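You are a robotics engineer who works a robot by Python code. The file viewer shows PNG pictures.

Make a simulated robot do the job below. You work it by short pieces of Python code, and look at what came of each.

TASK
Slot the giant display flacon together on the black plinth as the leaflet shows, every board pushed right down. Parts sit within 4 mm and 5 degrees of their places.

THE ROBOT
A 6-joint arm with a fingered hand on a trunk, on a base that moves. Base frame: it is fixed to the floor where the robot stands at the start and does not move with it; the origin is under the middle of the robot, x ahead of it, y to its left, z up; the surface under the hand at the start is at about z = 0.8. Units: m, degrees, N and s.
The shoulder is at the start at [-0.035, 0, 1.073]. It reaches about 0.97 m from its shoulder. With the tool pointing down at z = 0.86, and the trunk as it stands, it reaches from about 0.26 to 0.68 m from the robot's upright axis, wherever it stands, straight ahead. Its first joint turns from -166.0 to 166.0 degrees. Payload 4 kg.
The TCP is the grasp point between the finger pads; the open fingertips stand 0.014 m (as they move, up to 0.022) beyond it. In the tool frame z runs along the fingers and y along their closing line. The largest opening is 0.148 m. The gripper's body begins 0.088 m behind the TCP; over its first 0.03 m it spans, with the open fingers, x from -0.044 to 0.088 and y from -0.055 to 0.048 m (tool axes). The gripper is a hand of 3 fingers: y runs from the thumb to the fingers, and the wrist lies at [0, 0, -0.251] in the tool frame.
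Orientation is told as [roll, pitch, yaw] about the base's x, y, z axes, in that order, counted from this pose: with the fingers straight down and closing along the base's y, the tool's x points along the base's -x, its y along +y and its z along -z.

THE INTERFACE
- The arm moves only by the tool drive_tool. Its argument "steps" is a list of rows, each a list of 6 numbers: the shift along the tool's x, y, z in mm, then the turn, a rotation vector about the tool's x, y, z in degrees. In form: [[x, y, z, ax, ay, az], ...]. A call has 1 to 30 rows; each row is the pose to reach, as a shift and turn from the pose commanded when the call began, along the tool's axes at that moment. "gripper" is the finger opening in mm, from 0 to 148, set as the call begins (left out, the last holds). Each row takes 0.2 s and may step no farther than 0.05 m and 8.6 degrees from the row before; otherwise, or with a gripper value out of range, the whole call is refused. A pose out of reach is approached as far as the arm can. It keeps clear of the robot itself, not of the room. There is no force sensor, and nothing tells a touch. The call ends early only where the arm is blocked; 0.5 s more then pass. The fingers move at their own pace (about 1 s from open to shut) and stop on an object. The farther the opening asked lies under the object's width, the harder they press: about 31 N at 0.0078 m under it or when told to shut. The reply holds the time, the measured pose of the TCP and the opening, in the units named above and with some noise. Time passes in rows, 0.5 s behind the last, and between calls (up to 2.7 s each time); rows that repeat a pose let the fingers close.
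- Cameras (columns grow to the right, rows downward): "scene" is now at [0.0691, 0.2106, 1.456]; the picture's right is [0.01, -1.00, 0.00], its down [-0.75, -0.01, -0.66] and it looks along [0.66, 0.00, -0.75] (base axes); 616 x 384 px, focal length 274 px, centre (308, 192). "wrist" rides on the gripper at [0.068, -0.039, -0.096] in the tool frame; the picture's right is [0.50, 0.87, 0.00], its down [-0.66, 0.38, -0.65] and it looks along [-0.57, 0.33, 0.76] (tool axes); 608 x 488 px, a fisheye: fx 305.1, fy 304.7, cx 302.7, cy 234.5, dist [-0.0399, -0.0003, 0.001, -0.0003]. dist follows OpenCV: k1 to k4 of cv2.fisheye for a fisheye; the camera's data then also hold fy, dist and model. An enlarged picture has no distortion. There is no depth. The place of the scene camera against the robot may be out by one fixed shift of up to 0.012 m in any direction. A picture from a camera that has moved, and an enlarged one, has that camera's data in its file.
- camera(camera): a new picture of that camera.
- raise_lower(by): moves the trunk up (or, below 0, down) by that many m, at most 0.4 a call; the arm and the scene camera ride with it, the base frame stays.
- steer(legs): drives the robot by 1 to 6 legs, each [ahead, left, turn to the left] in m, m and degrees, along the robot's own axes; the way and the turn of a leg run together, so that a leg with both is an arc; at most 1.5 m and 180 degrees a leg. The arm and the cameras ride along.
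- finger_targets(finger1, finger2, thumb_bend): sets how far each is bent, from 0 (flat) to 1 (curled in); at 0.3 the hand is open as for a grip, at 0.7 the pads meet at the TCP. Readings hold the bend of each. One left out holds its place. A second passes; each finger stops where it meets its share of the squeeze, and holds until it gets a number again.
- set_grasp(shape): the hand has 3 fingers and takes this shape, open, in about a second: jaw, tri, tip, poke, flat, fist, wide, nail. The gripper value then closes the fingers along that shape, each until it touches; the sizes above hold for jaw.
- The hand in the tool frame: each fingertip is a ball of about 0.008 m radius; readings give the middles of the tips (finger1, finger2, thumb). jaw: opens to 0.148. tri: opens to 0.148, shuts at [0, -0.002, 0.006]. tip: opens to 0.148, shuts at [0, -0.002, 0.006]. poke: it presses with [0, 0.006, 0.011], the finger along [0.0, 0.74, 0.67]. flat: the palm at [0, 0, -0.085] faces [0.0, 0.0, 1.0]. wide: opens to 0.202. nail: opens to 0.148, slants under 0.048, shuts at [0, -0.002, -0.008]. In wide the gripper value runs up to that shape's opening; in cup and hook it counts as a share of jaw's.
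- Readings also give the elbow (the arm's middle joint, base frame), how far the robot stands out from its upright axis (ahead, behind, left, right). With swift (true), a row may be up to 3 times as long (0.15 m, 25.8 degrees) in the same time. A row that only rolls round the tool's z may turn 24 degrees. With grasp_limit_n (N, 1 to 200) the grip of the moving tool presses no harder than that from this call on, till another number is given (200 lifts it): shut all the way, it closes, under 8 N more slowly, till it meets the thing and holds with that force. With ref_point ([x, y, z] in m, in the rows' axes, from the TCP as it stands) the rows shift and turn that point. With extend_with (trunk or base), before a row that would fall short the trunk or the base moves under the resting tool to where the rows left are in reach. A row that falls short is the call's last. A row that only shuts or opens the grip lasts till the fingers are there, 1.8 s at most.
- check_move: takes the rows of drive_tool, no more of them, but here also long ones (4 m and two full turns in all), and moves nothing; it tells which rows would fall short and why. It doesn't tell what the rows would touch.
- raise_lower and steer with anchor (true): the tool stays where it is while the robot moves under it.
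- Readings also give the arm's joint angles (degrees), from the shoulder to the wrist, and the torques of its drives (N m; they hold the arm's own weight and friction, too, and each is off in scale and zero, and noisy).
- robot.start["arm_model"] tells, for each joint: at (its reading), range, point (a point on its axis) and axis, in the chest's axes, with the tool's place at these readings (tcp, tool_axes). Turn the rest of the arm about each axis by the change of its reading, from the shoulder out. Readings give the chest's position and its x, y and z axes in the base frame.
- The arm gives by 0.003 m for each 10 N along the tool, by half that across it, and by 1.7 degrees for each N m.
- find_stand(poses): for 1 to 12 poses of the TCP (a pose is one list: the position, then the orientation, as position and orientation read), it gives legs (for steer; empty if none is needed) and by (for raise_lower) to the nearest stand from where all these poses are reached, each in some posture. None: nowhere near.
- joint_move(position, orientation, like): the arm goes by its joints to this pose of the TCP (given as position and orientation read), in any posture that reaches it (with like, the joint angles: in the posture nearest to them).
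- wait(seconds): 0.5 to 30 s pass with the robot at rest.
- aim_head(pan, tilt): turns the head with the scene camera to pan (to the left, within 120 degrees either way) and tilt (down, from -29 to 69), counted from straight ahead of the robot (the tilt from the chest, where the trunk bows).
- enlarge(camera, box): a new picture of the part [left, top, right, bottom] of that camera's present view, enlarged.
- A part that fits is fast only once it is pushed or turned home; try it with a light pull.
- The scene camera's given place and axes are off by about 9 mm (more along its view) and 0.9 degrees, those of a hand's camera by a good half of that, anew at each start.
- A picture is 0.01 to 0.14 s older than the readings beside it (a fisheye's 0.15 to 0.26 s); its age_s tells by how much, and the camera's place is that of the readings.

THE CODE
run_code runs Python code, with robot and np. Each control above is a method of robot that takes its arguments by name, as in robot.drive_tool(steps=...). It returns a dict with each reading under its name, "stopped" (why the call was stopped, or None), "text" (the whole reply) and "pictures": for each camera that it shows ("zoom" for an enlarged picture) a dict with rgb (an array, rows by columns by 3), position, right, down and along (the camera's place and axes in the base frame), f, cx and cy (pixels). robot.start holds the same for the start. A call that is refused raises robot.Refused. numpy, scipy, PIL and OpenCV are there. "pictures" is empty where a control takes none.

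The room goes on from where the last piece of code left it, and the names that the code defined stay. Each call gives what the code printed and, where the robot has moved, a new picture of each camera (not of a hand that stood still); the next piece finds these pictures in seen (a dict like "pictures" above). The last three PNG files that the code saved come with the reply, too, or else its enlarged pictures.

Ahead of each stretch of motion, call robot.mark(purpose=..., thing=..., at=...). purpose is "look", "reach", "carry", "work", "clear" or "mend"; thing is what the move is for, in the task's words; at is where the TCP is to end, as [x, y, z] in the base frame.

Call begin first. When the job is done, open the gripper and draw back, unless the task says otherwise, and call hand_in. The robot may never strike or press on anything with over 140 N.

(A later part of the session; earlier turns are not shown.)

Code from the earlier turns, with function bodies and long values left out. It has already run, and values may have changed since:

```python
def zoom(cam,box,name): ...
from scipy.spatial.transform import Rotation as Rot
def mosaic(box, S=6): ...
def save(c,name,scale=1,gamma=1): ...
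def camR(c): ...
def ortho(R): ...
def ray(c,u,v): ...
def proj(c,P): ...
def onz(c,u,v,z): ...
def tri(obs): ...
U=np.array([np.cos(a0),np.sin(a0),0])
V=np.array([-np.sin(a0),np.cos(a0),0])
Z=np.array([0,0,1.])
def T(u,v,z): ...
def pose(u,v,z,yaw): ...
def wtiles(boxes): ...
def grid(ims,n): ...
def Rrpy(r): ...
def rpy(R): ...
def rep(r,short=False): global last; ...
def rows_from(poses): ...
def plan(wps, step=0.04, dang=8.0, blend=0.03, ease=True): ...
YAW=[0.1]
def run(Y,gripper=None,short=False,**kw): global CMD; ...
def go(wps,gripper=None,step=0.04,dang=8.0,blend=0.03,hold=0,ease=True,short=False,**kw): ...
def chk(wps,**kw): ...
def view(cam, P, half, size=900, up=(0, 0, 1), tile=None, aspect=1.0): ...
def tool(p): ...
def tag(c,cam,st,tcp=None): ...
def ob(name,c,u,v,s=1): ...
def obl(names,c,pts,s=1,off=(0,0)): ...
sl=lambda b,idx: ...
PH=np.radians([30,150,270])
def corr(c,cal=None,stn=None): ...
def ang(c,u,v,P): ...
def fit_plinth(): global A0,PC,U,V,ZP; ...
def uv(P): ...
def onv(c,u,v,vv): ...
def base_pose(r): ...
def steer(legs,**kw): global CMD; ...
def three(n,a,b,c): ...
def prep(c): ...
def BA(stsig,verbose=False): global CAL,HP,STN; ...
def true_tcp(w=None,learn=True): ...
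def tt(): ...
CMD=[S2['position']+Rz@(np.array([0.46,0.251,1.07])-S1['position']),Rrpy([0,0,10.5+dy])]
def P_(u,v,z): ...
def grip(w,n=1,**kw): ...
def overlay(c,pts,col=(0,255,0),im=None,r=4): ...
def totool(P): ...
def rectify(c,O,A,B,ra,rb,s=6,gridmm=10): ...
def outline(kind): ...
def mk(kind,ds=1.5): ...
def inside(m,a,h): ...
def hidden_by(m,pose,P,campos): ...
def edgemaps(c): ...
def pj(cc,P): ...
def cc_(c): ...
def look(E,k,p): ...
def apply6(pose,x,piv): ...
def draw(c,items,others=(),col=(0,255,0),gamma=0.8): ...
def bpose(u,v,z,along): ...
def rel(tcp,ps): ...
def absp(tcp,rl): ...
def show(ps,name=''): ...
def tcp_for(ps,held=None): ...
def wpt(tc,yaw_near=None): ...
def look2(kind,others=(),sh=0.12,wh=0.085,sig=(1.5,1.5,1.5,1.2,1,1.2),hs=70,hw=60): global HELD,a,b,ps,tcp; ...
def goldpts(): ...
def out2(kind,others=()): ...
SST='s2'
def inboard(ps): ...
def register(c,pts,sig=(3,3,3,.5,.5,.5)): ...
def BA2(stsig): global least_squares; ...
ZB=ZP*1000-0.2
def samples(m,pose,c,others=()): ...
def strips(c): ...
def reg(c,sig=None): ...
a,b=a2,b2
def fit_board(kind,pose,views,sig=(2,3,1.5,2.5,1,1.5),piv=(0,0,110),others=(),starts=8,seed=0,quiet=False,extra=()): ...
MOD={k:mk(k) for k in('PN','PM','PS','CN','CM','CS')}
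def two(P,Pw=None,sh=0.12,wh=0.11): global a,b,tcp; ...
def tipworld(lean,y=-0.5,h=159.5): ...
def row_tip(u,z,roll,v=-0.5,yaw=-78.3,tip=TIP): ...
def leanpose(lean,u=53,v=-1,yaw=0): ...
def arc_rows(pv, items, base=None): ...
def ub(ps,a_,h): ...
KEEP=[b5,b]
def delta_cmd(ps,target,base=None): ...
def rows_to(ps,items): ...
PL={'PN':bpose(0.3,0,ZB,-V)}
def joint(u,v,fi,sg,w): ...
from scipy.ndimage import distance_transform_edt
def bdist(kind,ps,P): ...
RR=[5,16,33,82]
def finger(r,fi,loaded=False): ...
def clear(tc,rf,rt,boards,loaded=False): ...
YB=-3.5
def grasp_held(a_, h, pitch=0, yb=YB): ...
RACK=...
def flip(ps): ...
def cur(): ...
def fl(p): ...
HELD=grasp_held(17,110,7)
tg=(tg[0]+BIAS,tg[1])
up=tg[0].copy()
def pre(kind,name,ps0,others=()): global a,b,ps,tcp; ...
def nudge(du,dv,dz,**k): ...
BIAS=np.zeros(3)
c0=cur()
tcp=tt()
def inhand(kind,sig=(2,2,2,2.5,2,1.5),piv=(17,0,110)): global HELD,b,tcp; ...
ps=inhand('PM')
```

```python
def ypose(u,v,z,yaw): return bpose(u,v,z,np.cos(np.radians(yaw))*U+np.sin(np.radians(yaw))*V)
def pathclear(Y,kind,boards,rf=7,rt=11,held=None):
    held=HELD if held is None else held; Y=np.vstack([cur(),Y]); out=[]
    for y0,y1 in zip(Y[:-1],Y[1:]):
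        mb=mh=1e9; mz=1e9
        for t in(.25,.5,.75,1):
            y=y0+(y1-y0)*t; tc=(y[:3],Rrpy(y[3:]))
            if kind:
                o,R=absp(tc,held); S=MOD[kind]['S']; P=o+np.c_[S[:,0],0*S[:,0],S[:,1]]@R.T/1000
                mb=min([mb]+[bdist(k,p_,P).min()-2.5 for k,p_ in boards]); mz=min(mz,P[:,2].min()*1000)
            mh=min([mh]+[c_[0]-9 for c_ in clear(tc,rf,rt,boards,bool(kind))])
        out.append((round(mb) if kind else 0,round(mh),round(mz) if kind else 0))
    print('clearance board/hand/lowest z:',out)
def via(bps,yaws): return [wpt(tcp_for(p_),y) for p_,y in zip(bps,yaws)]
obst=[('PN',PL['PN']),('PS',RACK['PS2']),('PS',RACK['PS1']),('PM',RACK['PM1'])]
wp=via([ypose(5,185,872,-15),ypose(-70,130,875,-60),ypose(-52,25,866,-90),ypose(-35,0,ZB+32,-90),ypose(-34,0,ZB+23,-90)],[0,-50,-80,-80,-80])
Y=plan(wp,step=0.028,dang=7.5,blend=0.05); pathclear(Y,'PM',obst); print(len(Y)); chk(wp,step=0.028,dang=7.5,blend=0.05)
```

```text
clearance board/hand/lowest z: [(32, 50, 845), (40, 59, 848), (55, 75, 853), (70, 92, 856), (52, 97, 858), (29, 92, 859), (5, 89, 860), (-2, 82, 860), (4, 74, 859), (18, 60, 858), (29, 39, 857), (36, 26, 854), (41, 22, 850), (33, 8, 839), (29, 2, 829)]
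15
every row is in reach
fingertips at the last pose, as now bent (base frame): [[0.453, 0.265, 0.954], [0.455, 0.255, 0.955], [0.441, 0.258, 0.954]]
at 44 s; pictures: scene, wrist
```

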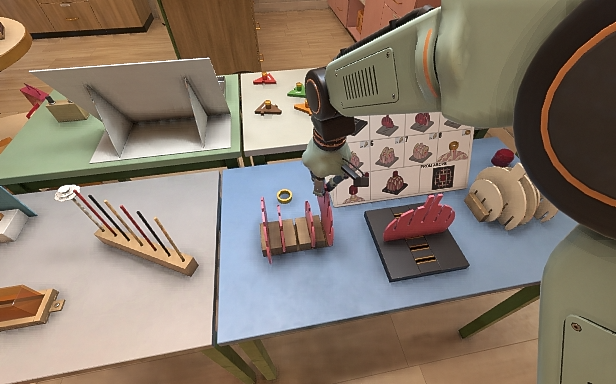

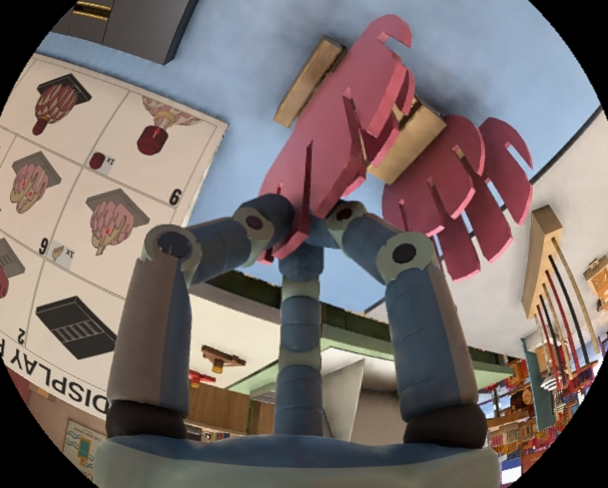

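```python
wp=via([ypose(10,205,870,-8),ypose(-75,185,875,-42),ypose(-75,85,872,-85),ypose(-46,6,860,-90),ypose(-34.5,0,ZB+27,-90),ypose(-34,0,ZB+23,-90)],[0,-30,-80,-80,-80,-80])
Y=plan(wp,step=0.03,dang=8,blend=0.05); pathclear(Y,'PM',obst); print(len(Y))
robot.mark(purpose='carry',thing='pink middle board',at=fl(Y[-1][:3]))
r=run(Y); rep(robot.wait(seconds=0.5),True); tcp=tt()
def hover(kind,others,piv,sig=(2,2,2,2,2,1.5),hs=55,hw=25):
    global ps,HELD,psw,pss
    tcp=true_tcp(learn=False); ps0=absp(tcp,HELD); show(ps0,'expected')
    two(ps0[0]+hs*Z/1000,ps0[0]+hw*Z/1000); KEEP.append(b)
    psw=fit_board(kind,ps0,[b],sig=sig,piv=piv,others=others,starts=6); show(psw,'wrist')
    pss=fit_board(kind,psw,[a],sig=(1.2,1.2,.7,.7,.7,.7),piv=(0,0,60),others=others,starts=4); show(pss,'scene')
    ps=((psw[0]+pss[0])/2,ortho(psw[1]+pss[1])); show(ps,'mean'); print(inboard(psw)); HELD=rel(tcp,ps)
    save(overlay(a,goldpts(),(0,255,255),draw(a,[(kind,pss)],others)),'a.png');save(overlay(b,goldpts(),(0,255,255),draw(b,[(kind,psw)],others)),'b.png')
hover('PM',[(MOD['PN'],PL['PN'])],(17,0,110))
```

```text
clearance board/hand/lowest z: [(32, 50, 845), (38, 57, 849), (48, 71, 854), (59, 85, 857), (67, 98, 858), (47, 112, 859), (31, 115, 860), (22, 105, 860), (23, 94, 860), (32, 82, 859), (41, 67, 858), (50, 48, 856), (54, 35, 853), (47, 25, 849), (36, 11, 840), (29, 2, 829)]
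16
t 47.4 stopped None pos [0.451, 0.2602, 0.9574] ori [0.0, -5.5, -79.1] | cmd [0.4509 0.2614 0.958 ] [  0.28  -5.54 -79.03] d(mm) [ 0.1 -1.2 -0.6]
  grip 0.0057 bend [0.71, 0.71, 0.67] tips [[0.0051, 0.0039, 0.0049], [-0.0057, 0.0041, 0.0053], [0.0004, -0.011, 0.0049]]
  q [7.5, 12.5, 0.0, 108.8, -5.2, 47.5, -14.9] tau [-1.2, -16.29, -1.23, -5.42, -0.18, -0.26, 0.07] base [0.0204, 0.3391, -0.1] chest [-0.0412, 0.341, 1.0786]
t 47.9 stopped None pos [0.4511, 0.2603, 0.9579] ori [0.1, -5.5, -79.1] | cmd [0.4509 0.2614 0.958 ] [  0.28  -5.54 -79.03] d(mm) [ 0.2 -1.1 -0.1]
true tcp uvz [-29.  -17.5 959.3] rpy [  0.18  -5.5  -79.  ] | minus cmd (u,v,z mm) [ 1.8 -1.7  1.3] [0.02 0.11 0.02]
expected origin uvz [-32.4  -1.6 844.4] up leans (u,v deg) [ 0.11 -0.04] yaw -89.98
scene strips 3 offset px [ 1.7 -1.8] -> [ 0.14 -0.16 -0.07 -0.01 -0.03 -0.01] rms 1.33
wrist strips 3 offset px [7.2 5.2] -> [-1.43  0.23 -1.6   0.08  0.06 -0.08] rms 0.72
fit PM score [365, 365, 365, 365] each [366] of [694] change [-0.56 -1.34 -1.58 -0.2  -0.14 -0.18]
wrist origin uvz [-34.1  -1.4 842.8] up leans (u,v deg) [0.31 0.11] yaw -90.16
fit PM score [536, 535, 535, 535] each [537] of [826] change [-0.04 -0.39  0.25  0.38 -0.05 -0.01]
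scene origin uvz [-34.1  -1.4 843.1] up leans (u,v deg) [-0.07  0.15] yaw -90.17
mean origin uvz [-34.1  -1.4 842.9] up leans (u,v deg) [0.12 0.13] yaw -90.16
[[ 11.7   8.4 111.1]
 [ 22.5   8.7 111.7]
 [ 16.5  -6.5 111.4]]
at 48 s; pictures: scene, wrist, a.png, b.png
```

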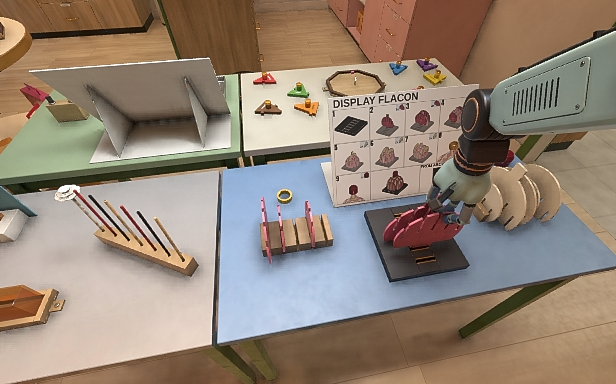

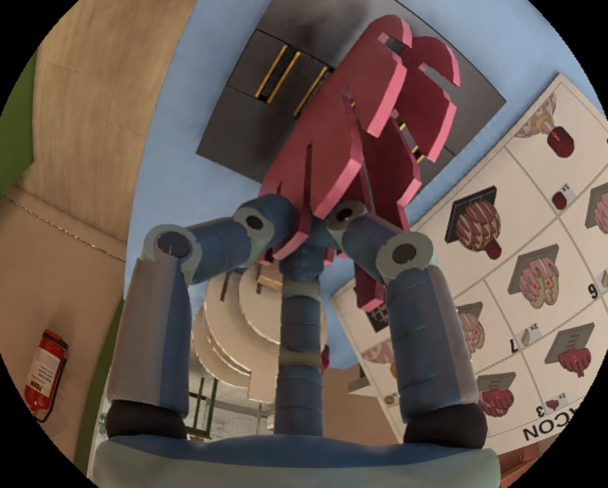

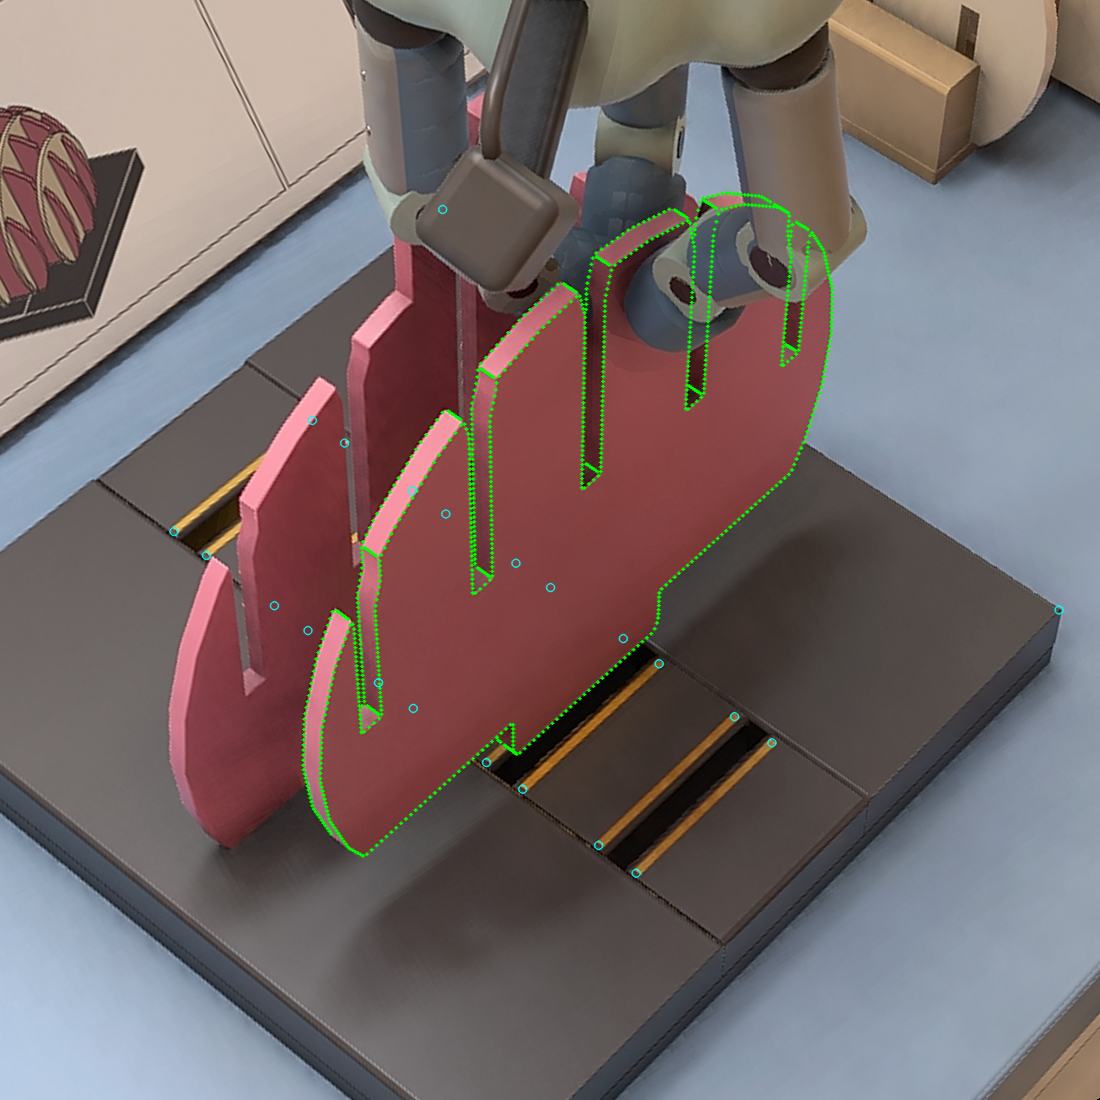

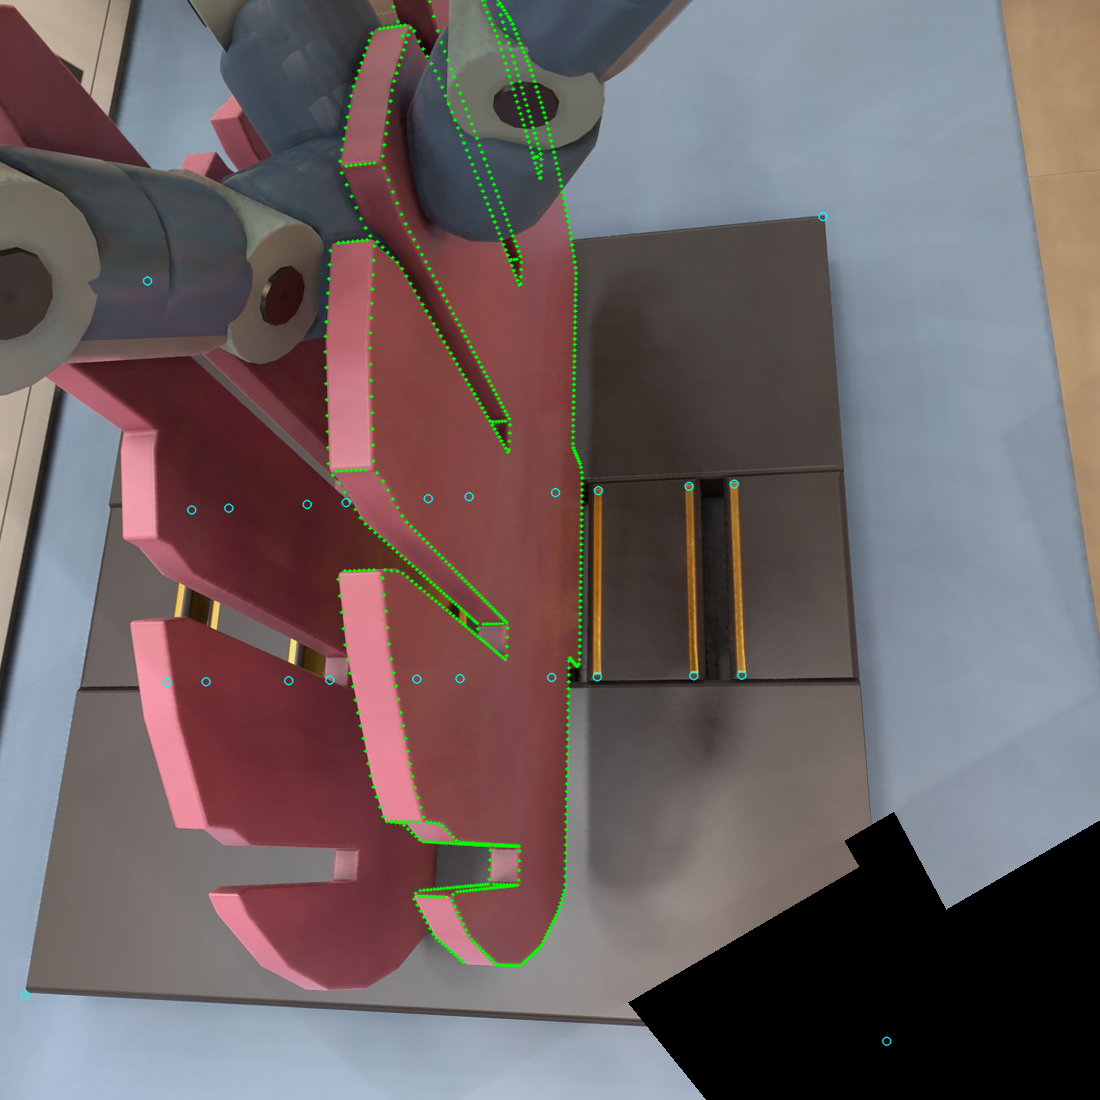

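```python
def insert_pink(kind,u_,along,others,thing):
    global ps,tcp
    Y=rows_to(ps,[bpose(u_,0,ZB+h,along) for h in (20.5,17,13.5,10,6,2,-1,-2)])
    robot.mark(purpose='carry',thing=thing,at=fl(Y[-1][:3]))
    r=run(Y); tcp=tt()
    two(P_(u_,0,880),P_(u_,0,850))
    ps=fit_board(kind,bpose(u_,0,ZB+1,along),[b],sig=(1,1,3,2,1,1),piv=(0,0,-5),others=others,starts=4); show(ps,'wrist')
    p2=fit_board(kind,ps,[a],sig=(1,1,1,1,1,1),piv=(0,0,-5),others=others,starts=3); show(p2,'scene')
    save(overlay(a,goldpts(),(0,255,255),draw(a,[(kind,p2)],others)),'a.png');save(overlay(b,goldpts(),(0,255,255),draw(b,[(kind,ps)],others)),'b.png')
insert_pink('PM',-34,-V,[(MOD['PN'],PL['PN'])],'pink middle board')
```

```text
t 49.9 stopped None pos [0.4506, 0.2611, 0.9349] ori [0.1, -5.5, -79.1] | cmd [0.4506 0.2625 0.9332] [  0.4   -5.41 -78.88] d(mm) [ 0.  -1.4  1.7]
  grip 0.0057 bend [0.71, 0.71, 0.68] tips [[0.0051, 0.0039, 0.0049], [-0.0057, 0.0041, 0.0053], [0.0004, -0.011, 0.0049]]
  q [7.3, 14.3, 0.0, 110.4, -5.6, 43.9, -14.2] tau [-0.81, -14.96, -0.91, -3.81, 0.05, -0.07, 0.03] base [0.0204, 0.3391, -0.1] chest [-0.0414, 0.3409, 1.0786]
true tcp uvz [-31.8 -15.4 934.7] rpy [  0.21  -5.5  -79.04] | minus cmd (u,v,z mm) [-0.9 -0.8  1.5] [-0.12  0.18 -0.18]
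scene strips 2 offset px [ 0.8 -1. ] -> [ 0.14 -0.1  -0.11  0.01 -0.02  0.02] rms 1.11
wrist strips 3 offset px [-2.7  0.3] -> [ 0.64 -0.12 -0.47  0.04 -0.    0.01] rms 0.66
fit PM score [371, 371, 369, 368] each [372] of [693] change [ 0.08 -0.11 -1.6   0.01 -0.08 -0.04]
wrist origin uvz [-34.1  -0.1 819.6] up leans (u,v deg) [-0.01  0.08] yaw -90.04
fit PM score [484, 484, 484, 484] each [484] of [804] change [-0.07  0.1   0.57  0.25 -0.04 -0.05]
scene origin uvz [-34.   -0.  820.1] up leans (u,v deg) [-0.27  0.12] yaw -90.09
at 50 s; pictures: scene, wrist, a.png, b.png
```

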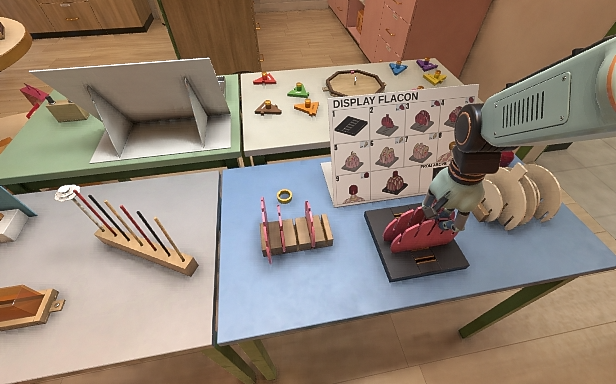

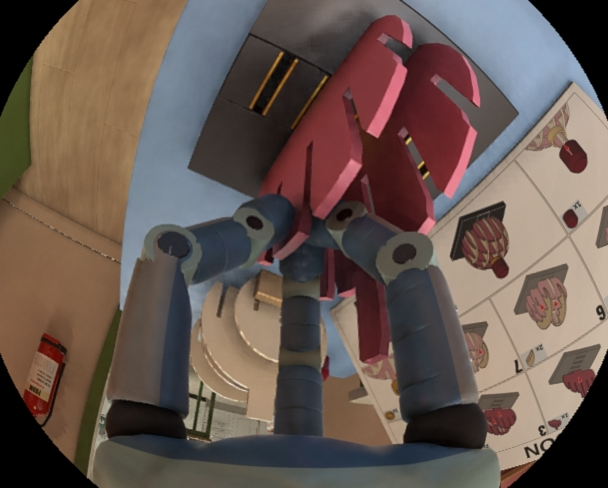

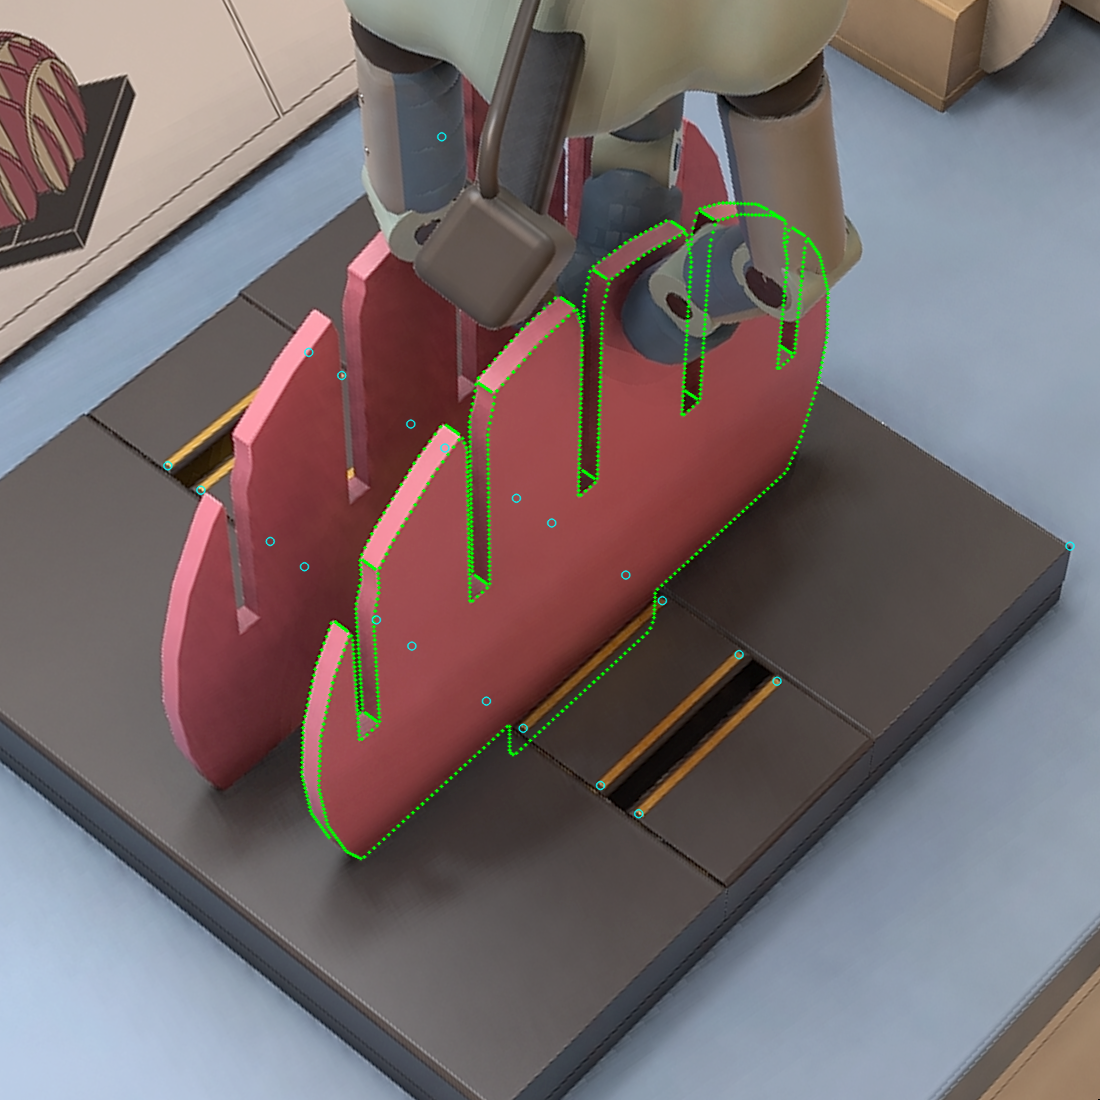

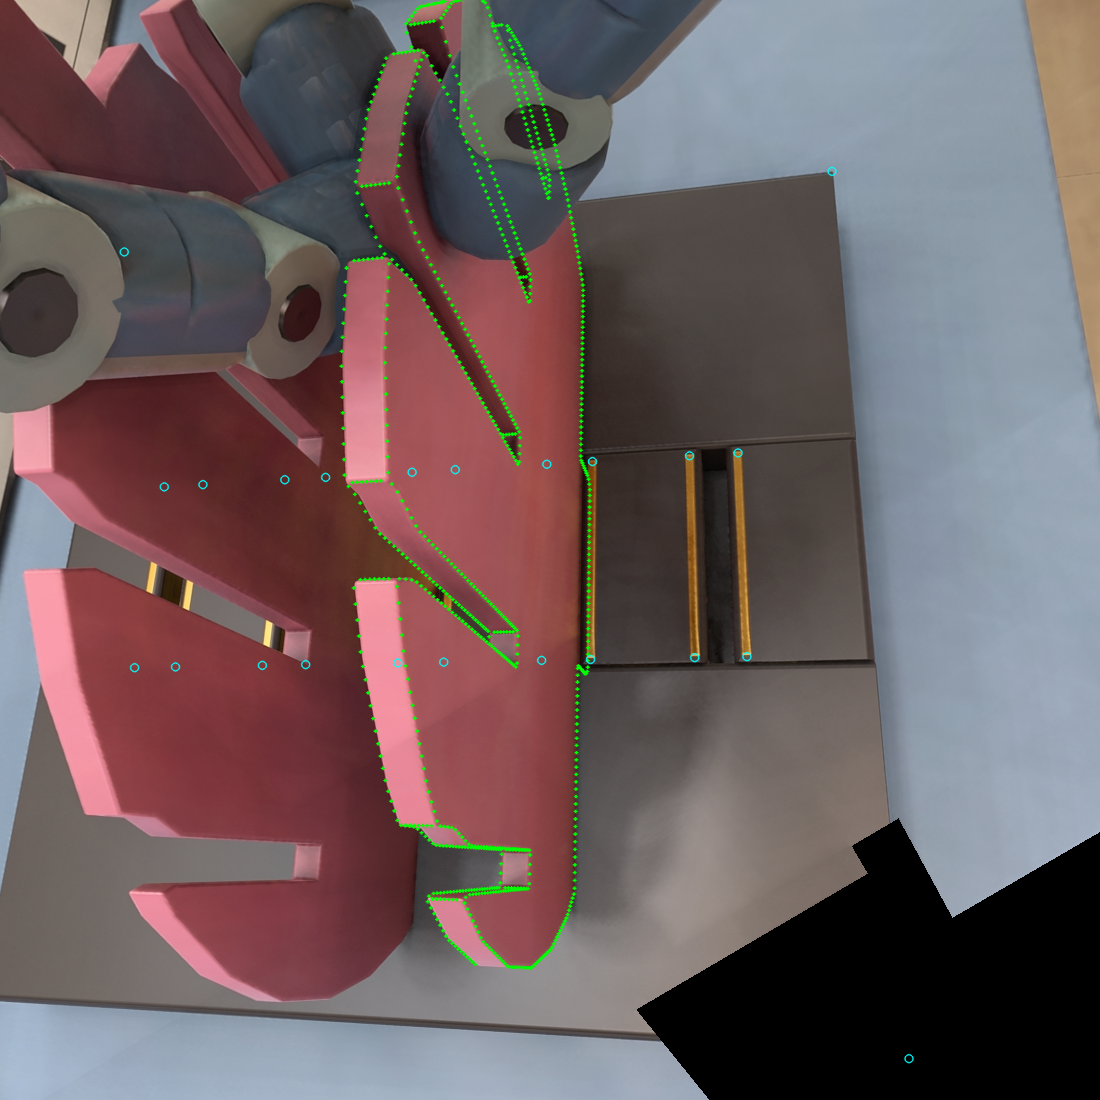

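```python
PL['PM4']=bpose(-34,0,ZB,-V)
def placed(): return [(k[:2],p_) for k,p_ in PL.items()]
def oth(): return [(MOD[k[:2]],p_) for k,p_ in PL.items()]
c0=cur()
Y1=np.array([c0]+[np.r_[c0[:3]+(du*U+dv*V+dz*Z)/1000,c0[3:]] for du,dv,dz in((0,0,8),(0,0,20),(-8,2,31),(-22,8,40))])
pathclear(Y1,None,placed(),17,17)
robot.mark(purpose='clear',thing='pink middle board',at=fl(Y1[-1][:3]))
r=run(Y1,gripper=18)
HELD=grasp_held(16.5,110,7); tg=wpt(tcp_for(flip(RACK['PM1'])),-170); print(uv(tg[0]),tg[1])
up=tg[0].copy(); up[2]=0.992
wp=[(P_(-60,110,1000),[2,0,-105]),(up,tg[1]),tg]
Y=plan(wp,step=0.035,blend=0.025); pathclear(Y,None,placed()+[(k[:2],RACK[k]) for k in('PS1','PS2','PM1')],30,30); chk(wp,step=0.035,blend=0.025)
```

```text
clearance board/hand/lowest z: [(0, 0, 0), (0, 0, 0), (0, 0, 0), (0, 2, 0), (0, 8, 0)]
t 52.0 stopped None pos [0.4264, 0.2643, 0.9732] ori [0.4, -5.5, -79.1] | cmd [0.4275 0.2663 0.9732] [  0.4   -5.41 -78.88] d(mm) [-1.1 -2.   0. ]
  grip 0.0175 bend [0.65, 0.65, 0.65] tips [[0.0143, 0.009, 0.0062], [-0.0137, 0.009, 0.0062], [-0.0002, -0.0171, 0.0061]]
  q [7.3, 7.9, 0.0, 112.8, -5.2, 47.9, -14.8] tau [-0.36, -13.97, -0.94, -4.97, 0.01, -0.08, -0.01] base [0.0204, 0.3391, -0.1] chest [-0.0413, 0.341, 1.0786]
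[ 44.2 368.9 933.6] [   0.       -7.     -169.3769]
clearance board/hand/lowest z: [(0, 17, 0), (0, 25, 0), (0, 35, 0), (0, 53, 0), (0, 72, 0), (0, 90, 0), (0, 87, 0), (0, 71, 0), (0, 64, 0), (0, 59, 0), (0, 42, 0), (0, 30, 0), (0, 7, 0), (0, 7, 0)]
every row is in reach
fingertips at the last pose, as now bent (base frame): [[0.468, 0.646, 0.927], [0.44, 0.64, 0.931], [0.449, 0.668, 0.929]]
at 52 s; pictures: scene, wrist
```

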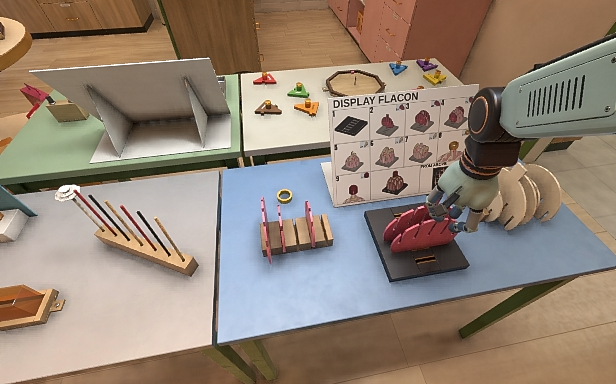

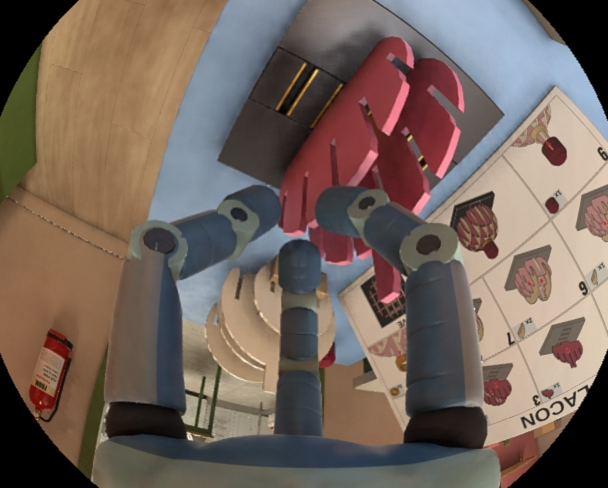

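```python
def standing(view_=None,hs=880):
    global a
    a=view('scene',P_(0,0,hs),0.13,1100); a['st']=SST; reg(a); out=[]
    for k,p_ in PL.items():
        q=fit_board(k[:2],p_,[a],sig=(.5,.4,.3,2,.2,.5),piv=(0,0,-3),others=[(MOD[j[:2]],x) for j,x in PL.items() if j!=k],starts=4,quiet=True); show(q,k); out.append((k[:2],q))
    return out
standing()
Y=plan(wp,step=0.035,blend=0.025); Y=np.vstack([Y[:-1],(Y[-2]*.25+Y[-1]*.75)[None],Y[-1:]])
robot.mark(purpose='reach',thing='pink middle board',at=fl(tg[0]))
r=run(Y,gripper=44); tcp=tt()
pre('PM','PM1',flip(RACK['PM1']))
```

```text
scene strips 2 offset px [ 1.7 -0.9] -> [ 0.09 -0.13 -0.08 -0.   -0.01  0.01] rms 0.87
PN origin uvz [  0.6  -0.3 820.2] up leans (u,v deg) [-0.14  0.08] yaw -89.9
PM4 origin uvz [-34.1  -0.  820.2] up leans (u,v deg) [-0.18  0.09] yaw -90.07
t 55.4 stopped None pos [0.4524, 0.6521, 0.9348] ori [0.0, -7.3, -169.2] | cmd [0.4537 0.6533 0.9336] [   0.     -7.   -169.38] d(mm) [-1.3 -1.2  1.2]
  grip 0.0428 bend [0.58, 0.58, 0.59] tips [[0.0263, 0.0149, 0.0059], [-0.0257, 0.0152, 0.0065], [0.0003, -0.03, 0.0057]]
  q [-34.2, 33.0, 0.0, 80.1, -2.9, 65.5, 114.5] tau [-2.59, -21.31, -0.92, -5.27, -0.04, -0.17, -0.02] base [0.0204, 0.3391, -0.1] chest [-0.0413, 0.341, 1.0786]
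true tcp uvz [ 43.8 368.2 933.9] rpy [   0.     -7.23 -169.17] | minus cmd (u,v,z mm) [-0.4 -0.7  0.3] [-0.05  0.22  0.21]
fit PM score [455, 455, 455, 455] each [459] of [701] change [ 0.2   1.54 -2.37 -0.07 -0.1   0.02]
wrist origin uvz [ 59.8 371.  815.9] up leans (u,v deg) [ 0.1  -0.07] yaw -179.98
[[ -9.3  17.5 108.9]
 [ 42.4  17.9 114.7]
 [ 16.6 -27.4 112.2]]
fit PM score [460, 460, 460, 460] each [461] of [756] change [ 0.7  -0.06 -0.18 -0.01  0.11  0.06]
scene origin uvz [ 59.6 372.5 818.1] up leans (u,v deg) [-0.11 -0.01] yaw -179.94
at 55 s; pictures: scene, wrist, a.png, b.png
```

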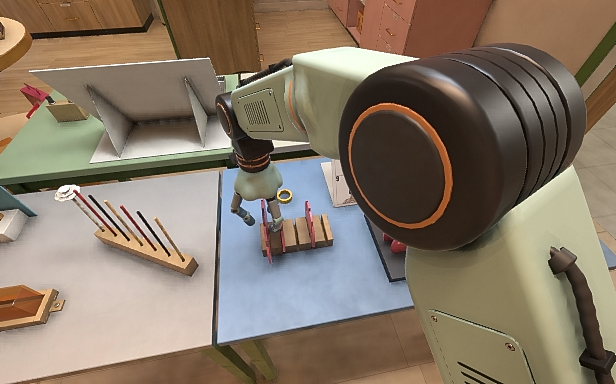

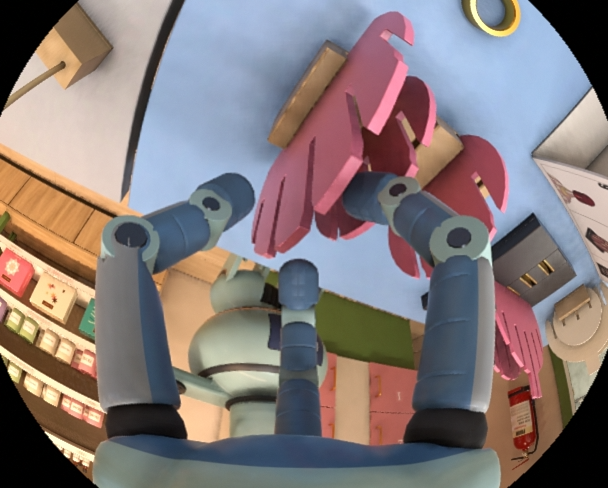

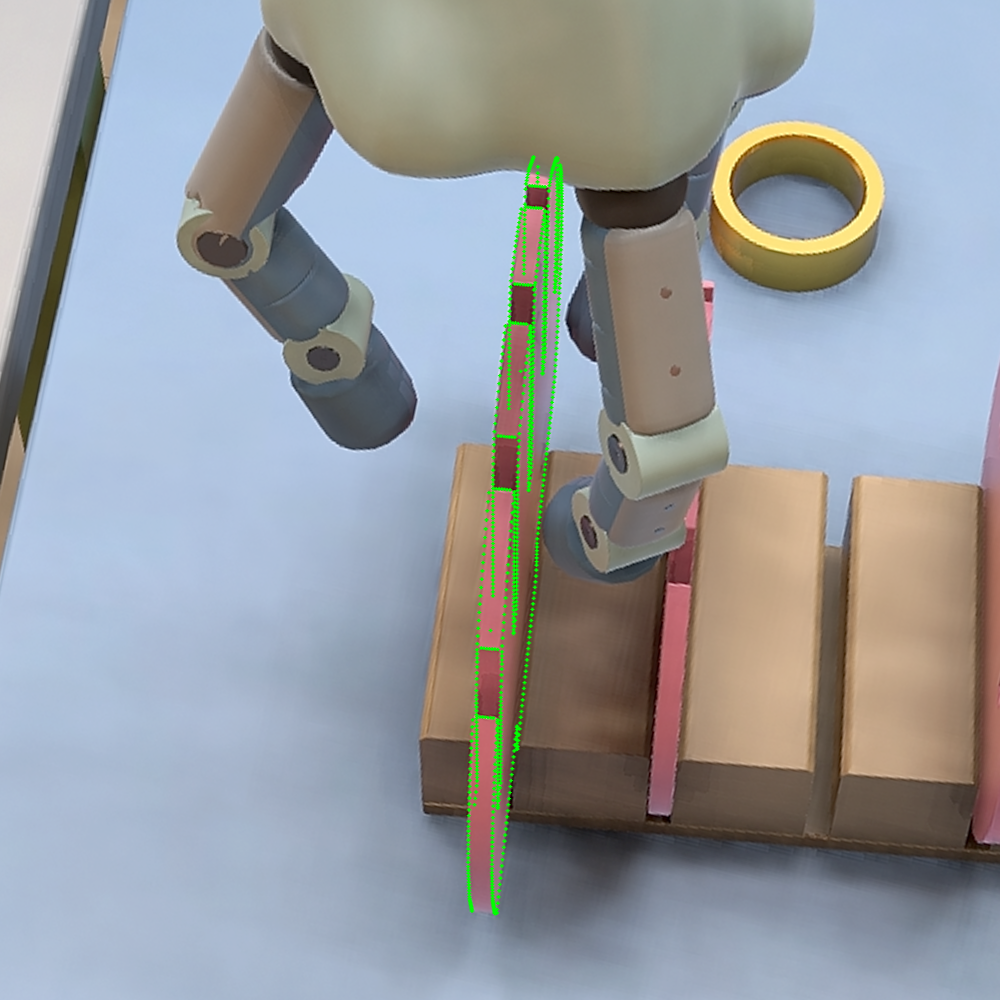

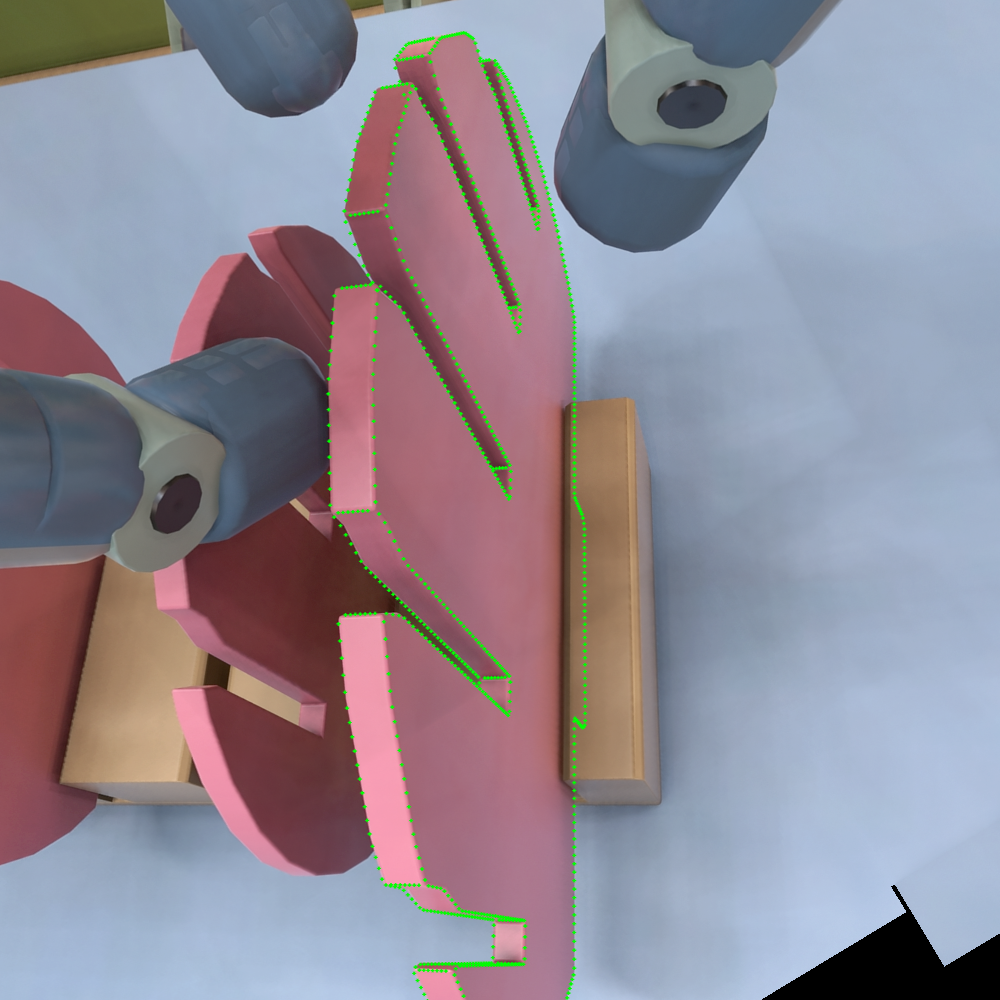

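```python
r=grip(0)
c0=cur()
robot.mark(purpose='carry',thing='pink middle board',at=fl(c0[:3]+0.125*Z))
r=run(np.array([np.r_[c0[:3]+z*Z/1000,c0[3:]] for z in (4,13,27,48,75,100,118,125)])); tcp=tt()
HELD=grasp_held(16,111,5.5); ps=inhand('PM')
obst=placed()+[('PS',RACK['PS2']),('PS',RACK['PS1'])]
wp=via([ypose(66,250,945,-205),ypose(68,110,940,-258),ypose(46,5,880,-270),ypose(35,0,ZB+32,-270),ypose(34,0,ZB+23,-270)],[-195,-250,-260,-260,-260])
Y=plan(wp,step=0.03,dang=8,blend=0.04); pathclear(Y,'PM',obst); print(len(Y)); chk(wp,step=0.03,dang=8,blend=0.04)
```

```text
t 57.1 stopped None pos [0.4523, 0.652, 0.9351] ori [-0.1, -7.1, -169.1] | cmd [0.4537 0.6533 0.9336] [   0.     -7.   -169.38] d(mm) [-1.4 -1.3  1.5]
  grip 0.005 bend [0.67, 0.69, 0.69] tips [[0.0103, 0.0084, 0.0061], [-0.0073, 0.0058, 0.0071], [0.0, -0.012, 0.0073]]
  q [-34.2, 33.0, 0.0, 80.2, -2.9, 65.4, 114.5] tau [-2.89, -21.16, -1.04, -5.51, 0.06, -0.16, 0.04] base [0.0204, 0.3391, -0.1] chest [-0.0414, 0.3409, 1.0786]
t 59.1 stopped None pos [0.4523, 0.6525, 1.0607] ori [-0.1, -7.1, -169.1] | cmd [0.4537 0.6533 1.0586] [   0.     -7.   -169.38] d(mm) [-1.4 -0.8  2.1]
  grip 0.0064 bend [0.71, 0.71, 0.68] tips [[0.0052, 0.005, 0.0029], [-0.0051, 0.0048, 0.0038], [0.0006, -0.009, 0.0053]]
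  q [-35.4, 26.7, 0.0, 69.7, -2.7, 82.1, 114.9] tau [-3.06, -19.98, -0.99, -6.63, 0.02, 0.0, 0.07] base [0.0204, 0.3391, -0.1] chest [-0.0413, 0.341, 1.0786]
true tcp uvz [  43.5  367.3 1061.9] rpy [   0.09   -7.17 -169.09] | minus cmd (u,v,z mm) [-0.7 -1.6  3.3] [-0.12  0.15  0.3 ]
fit PM score [379, 379, 379, 379] each [381] of [695] change [-1.06  1.4   2.19 -0.09 -0.16  0.31]
wrist origin uvz [ 56.4 369.6 947.3] up leans (u,v deg) [1.83 0.01] yaw -179.39
[[ 11.7   7.1 110.7]
 [ 22.    6.9 110.8]
 [ 16.4  -6.9 108.7]]
clearance board/hand/lowest z: [(18, 127, 929), (11, 127, 930), (17, 129, 930), (11, 127, 930), (11, 127, 930), (20, 129, 930), (34, 132, 929), (37, 137, 928), (43, 144, 928), (53, 134, 926), (67, 113, 921), (57, 88, 910), (49, 62, 896), (44, 40, 882), (39, 23, 866), (31, 7, 842), (29, 2, 829)]
17
every row is in reach
fingertips at the last pose, as now bent (base frame): [[0.502, 0.298, 0.955], [0.5, 0.308, 0.955], [0.515, 0.305, 0.953]]
at 59 s; pictures: scene, wrist, b.png
```

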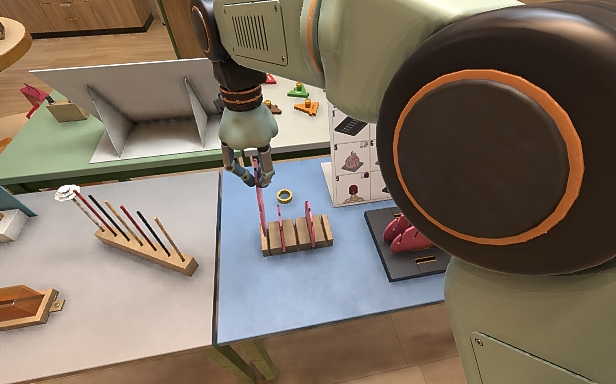

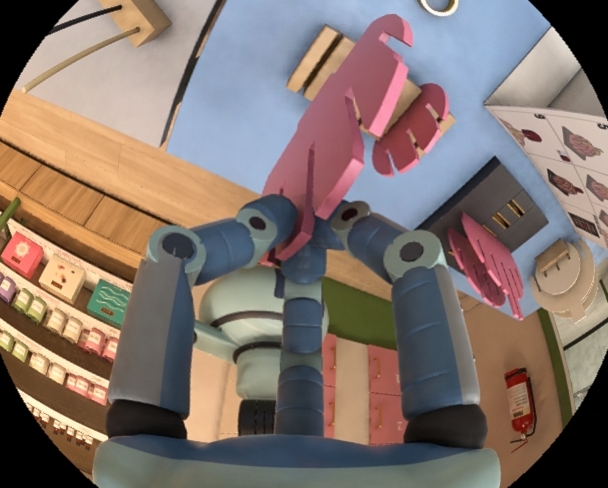

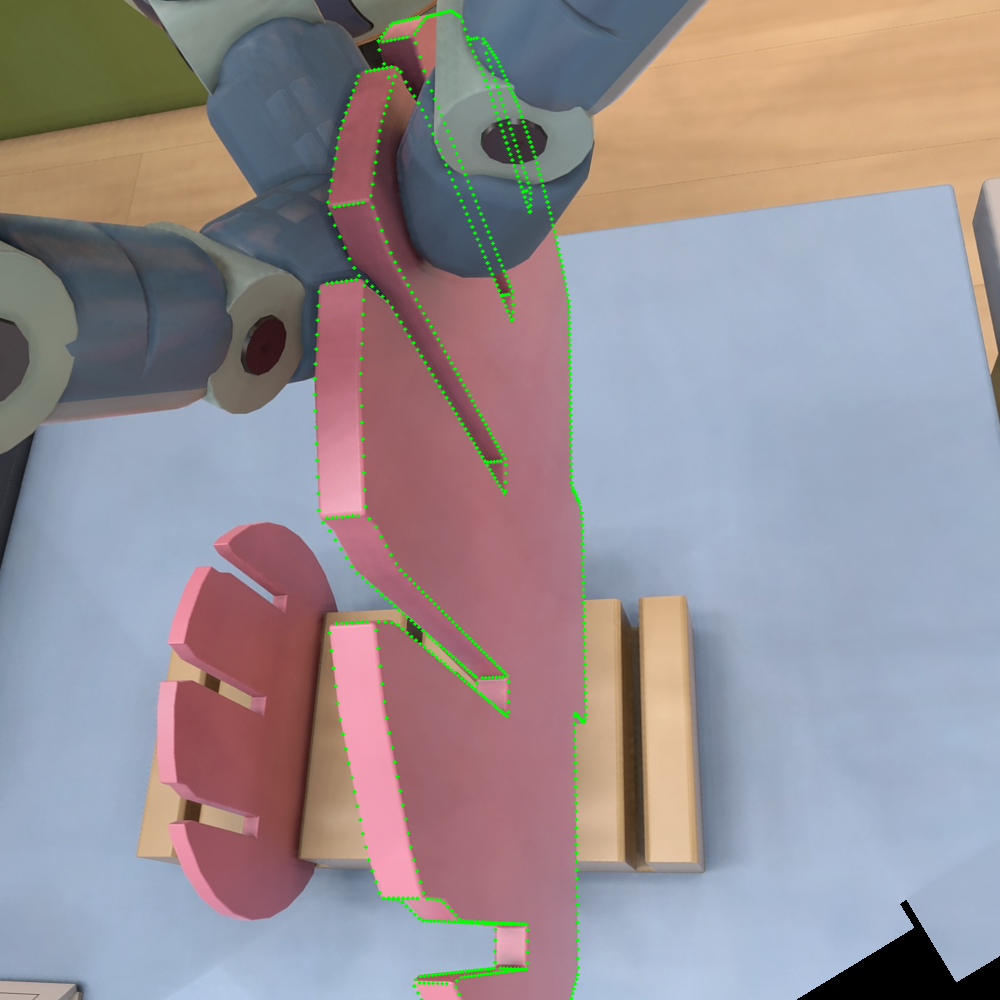

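```python
def soft(Y): return np.vstack([Y[:-1],(Y[-2]*.3+Y[-1]*.7)[None],Y[-1:]])
Y=soft(Y)
robot.mark(purpose='carry',thing='pink middle board',at=fl(Y[-1][:3]))
r=run(Y); rep(robot.wait(seconds=0.5),True); tcp=tt()
hover('PM',oth(),(17,0,110))
```

```text
t 63.2 stopped None pos [0.5059, 0.3044, 0.9585] ori [-0.1, -5.4, 100.4] | cmd [0.5065 0.3047 0.9572] [  0.09  -5.34 100.31] d(mm) [-0.6 -0.3  1.3]
  grip 0.0064 bend [0.71, 0.71, 0.68] tips [[0.0052, 0.005, 0.0029], [-0.0046, 0.0049, 0.0043], [0.0006, -0.009, 0.0053]]
  q [6.8, 20.7, 0.0, 95.0, 7.6, 56.4, 158.5] tau [-0.3, -18.31, -0.96, -5.77, 0.06, -0.28, 0.01] base [0.0204, 0.3391, -0.1] chest [-0.0413, 0.341, 1.0786]
t 63.7 stopped None pos [0.506, 0.3043, 0.9585] ori [-0.1, -5.4, 100.4] | cmd [0.5065 0.3047 0.9572] [  0.09  -5.34 100.31] d(mm) [-0.5 -0.4  1.3]
true tcp uvz [ 31.1  15.  958.6] rpy [ -0.16  -5.45 100.39] | minus cmd (u,v,z mm) [-0.8 -1.6  1.4] [ 0.15 -0.23  0.06]
expected origin uvz [ 33.7  -1.4 844.4] up leans (u,v deg) [-0.25 -0.11] yaw 90.06
scene strips 3 offset px [ 1.1 -0.8] -> [ 0.14 -0.12 -0.12  0.01 -0.02  0.01] rms 0.87
wrist strips 3 offset px [ 2.4 -2.7] -> [ 0.39  0.77 -0.22  0.01 -0.01 -0.04] rms 2.06
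fit PM score [377, 377, 376, 374] each [378] of [691] change [ 0.66 -0.4  -0.51 -0.09 -0.29  0.17]
wrist origin uvz [ 34.4  -0.1 843.9] up leans (u,v deg) [-0.34 -0.4 ] yaw 90.23
fit PM score [361, 361, 361, 361] each [362] of [700] change [ 0.16 -0.57 -0.71 -0.07  0.28  0.02]
scene origin uvz [ 35.   -0.3 843.2] up leans (u,v deg) [-0.42 -0.12] yaw 90.25
mean origin uvz [ 34.7  -0.2 843.5] up leans (u,v deg) [-0.38 -0.26] yaw 90.24
[[ 11.1   7.5 111.3]
 [ 20.9   7.4 110.7]
 [ 15.7  -6.5 109.2]]
at 64 s; pictures: scene, wrist, a.png, b.png
```

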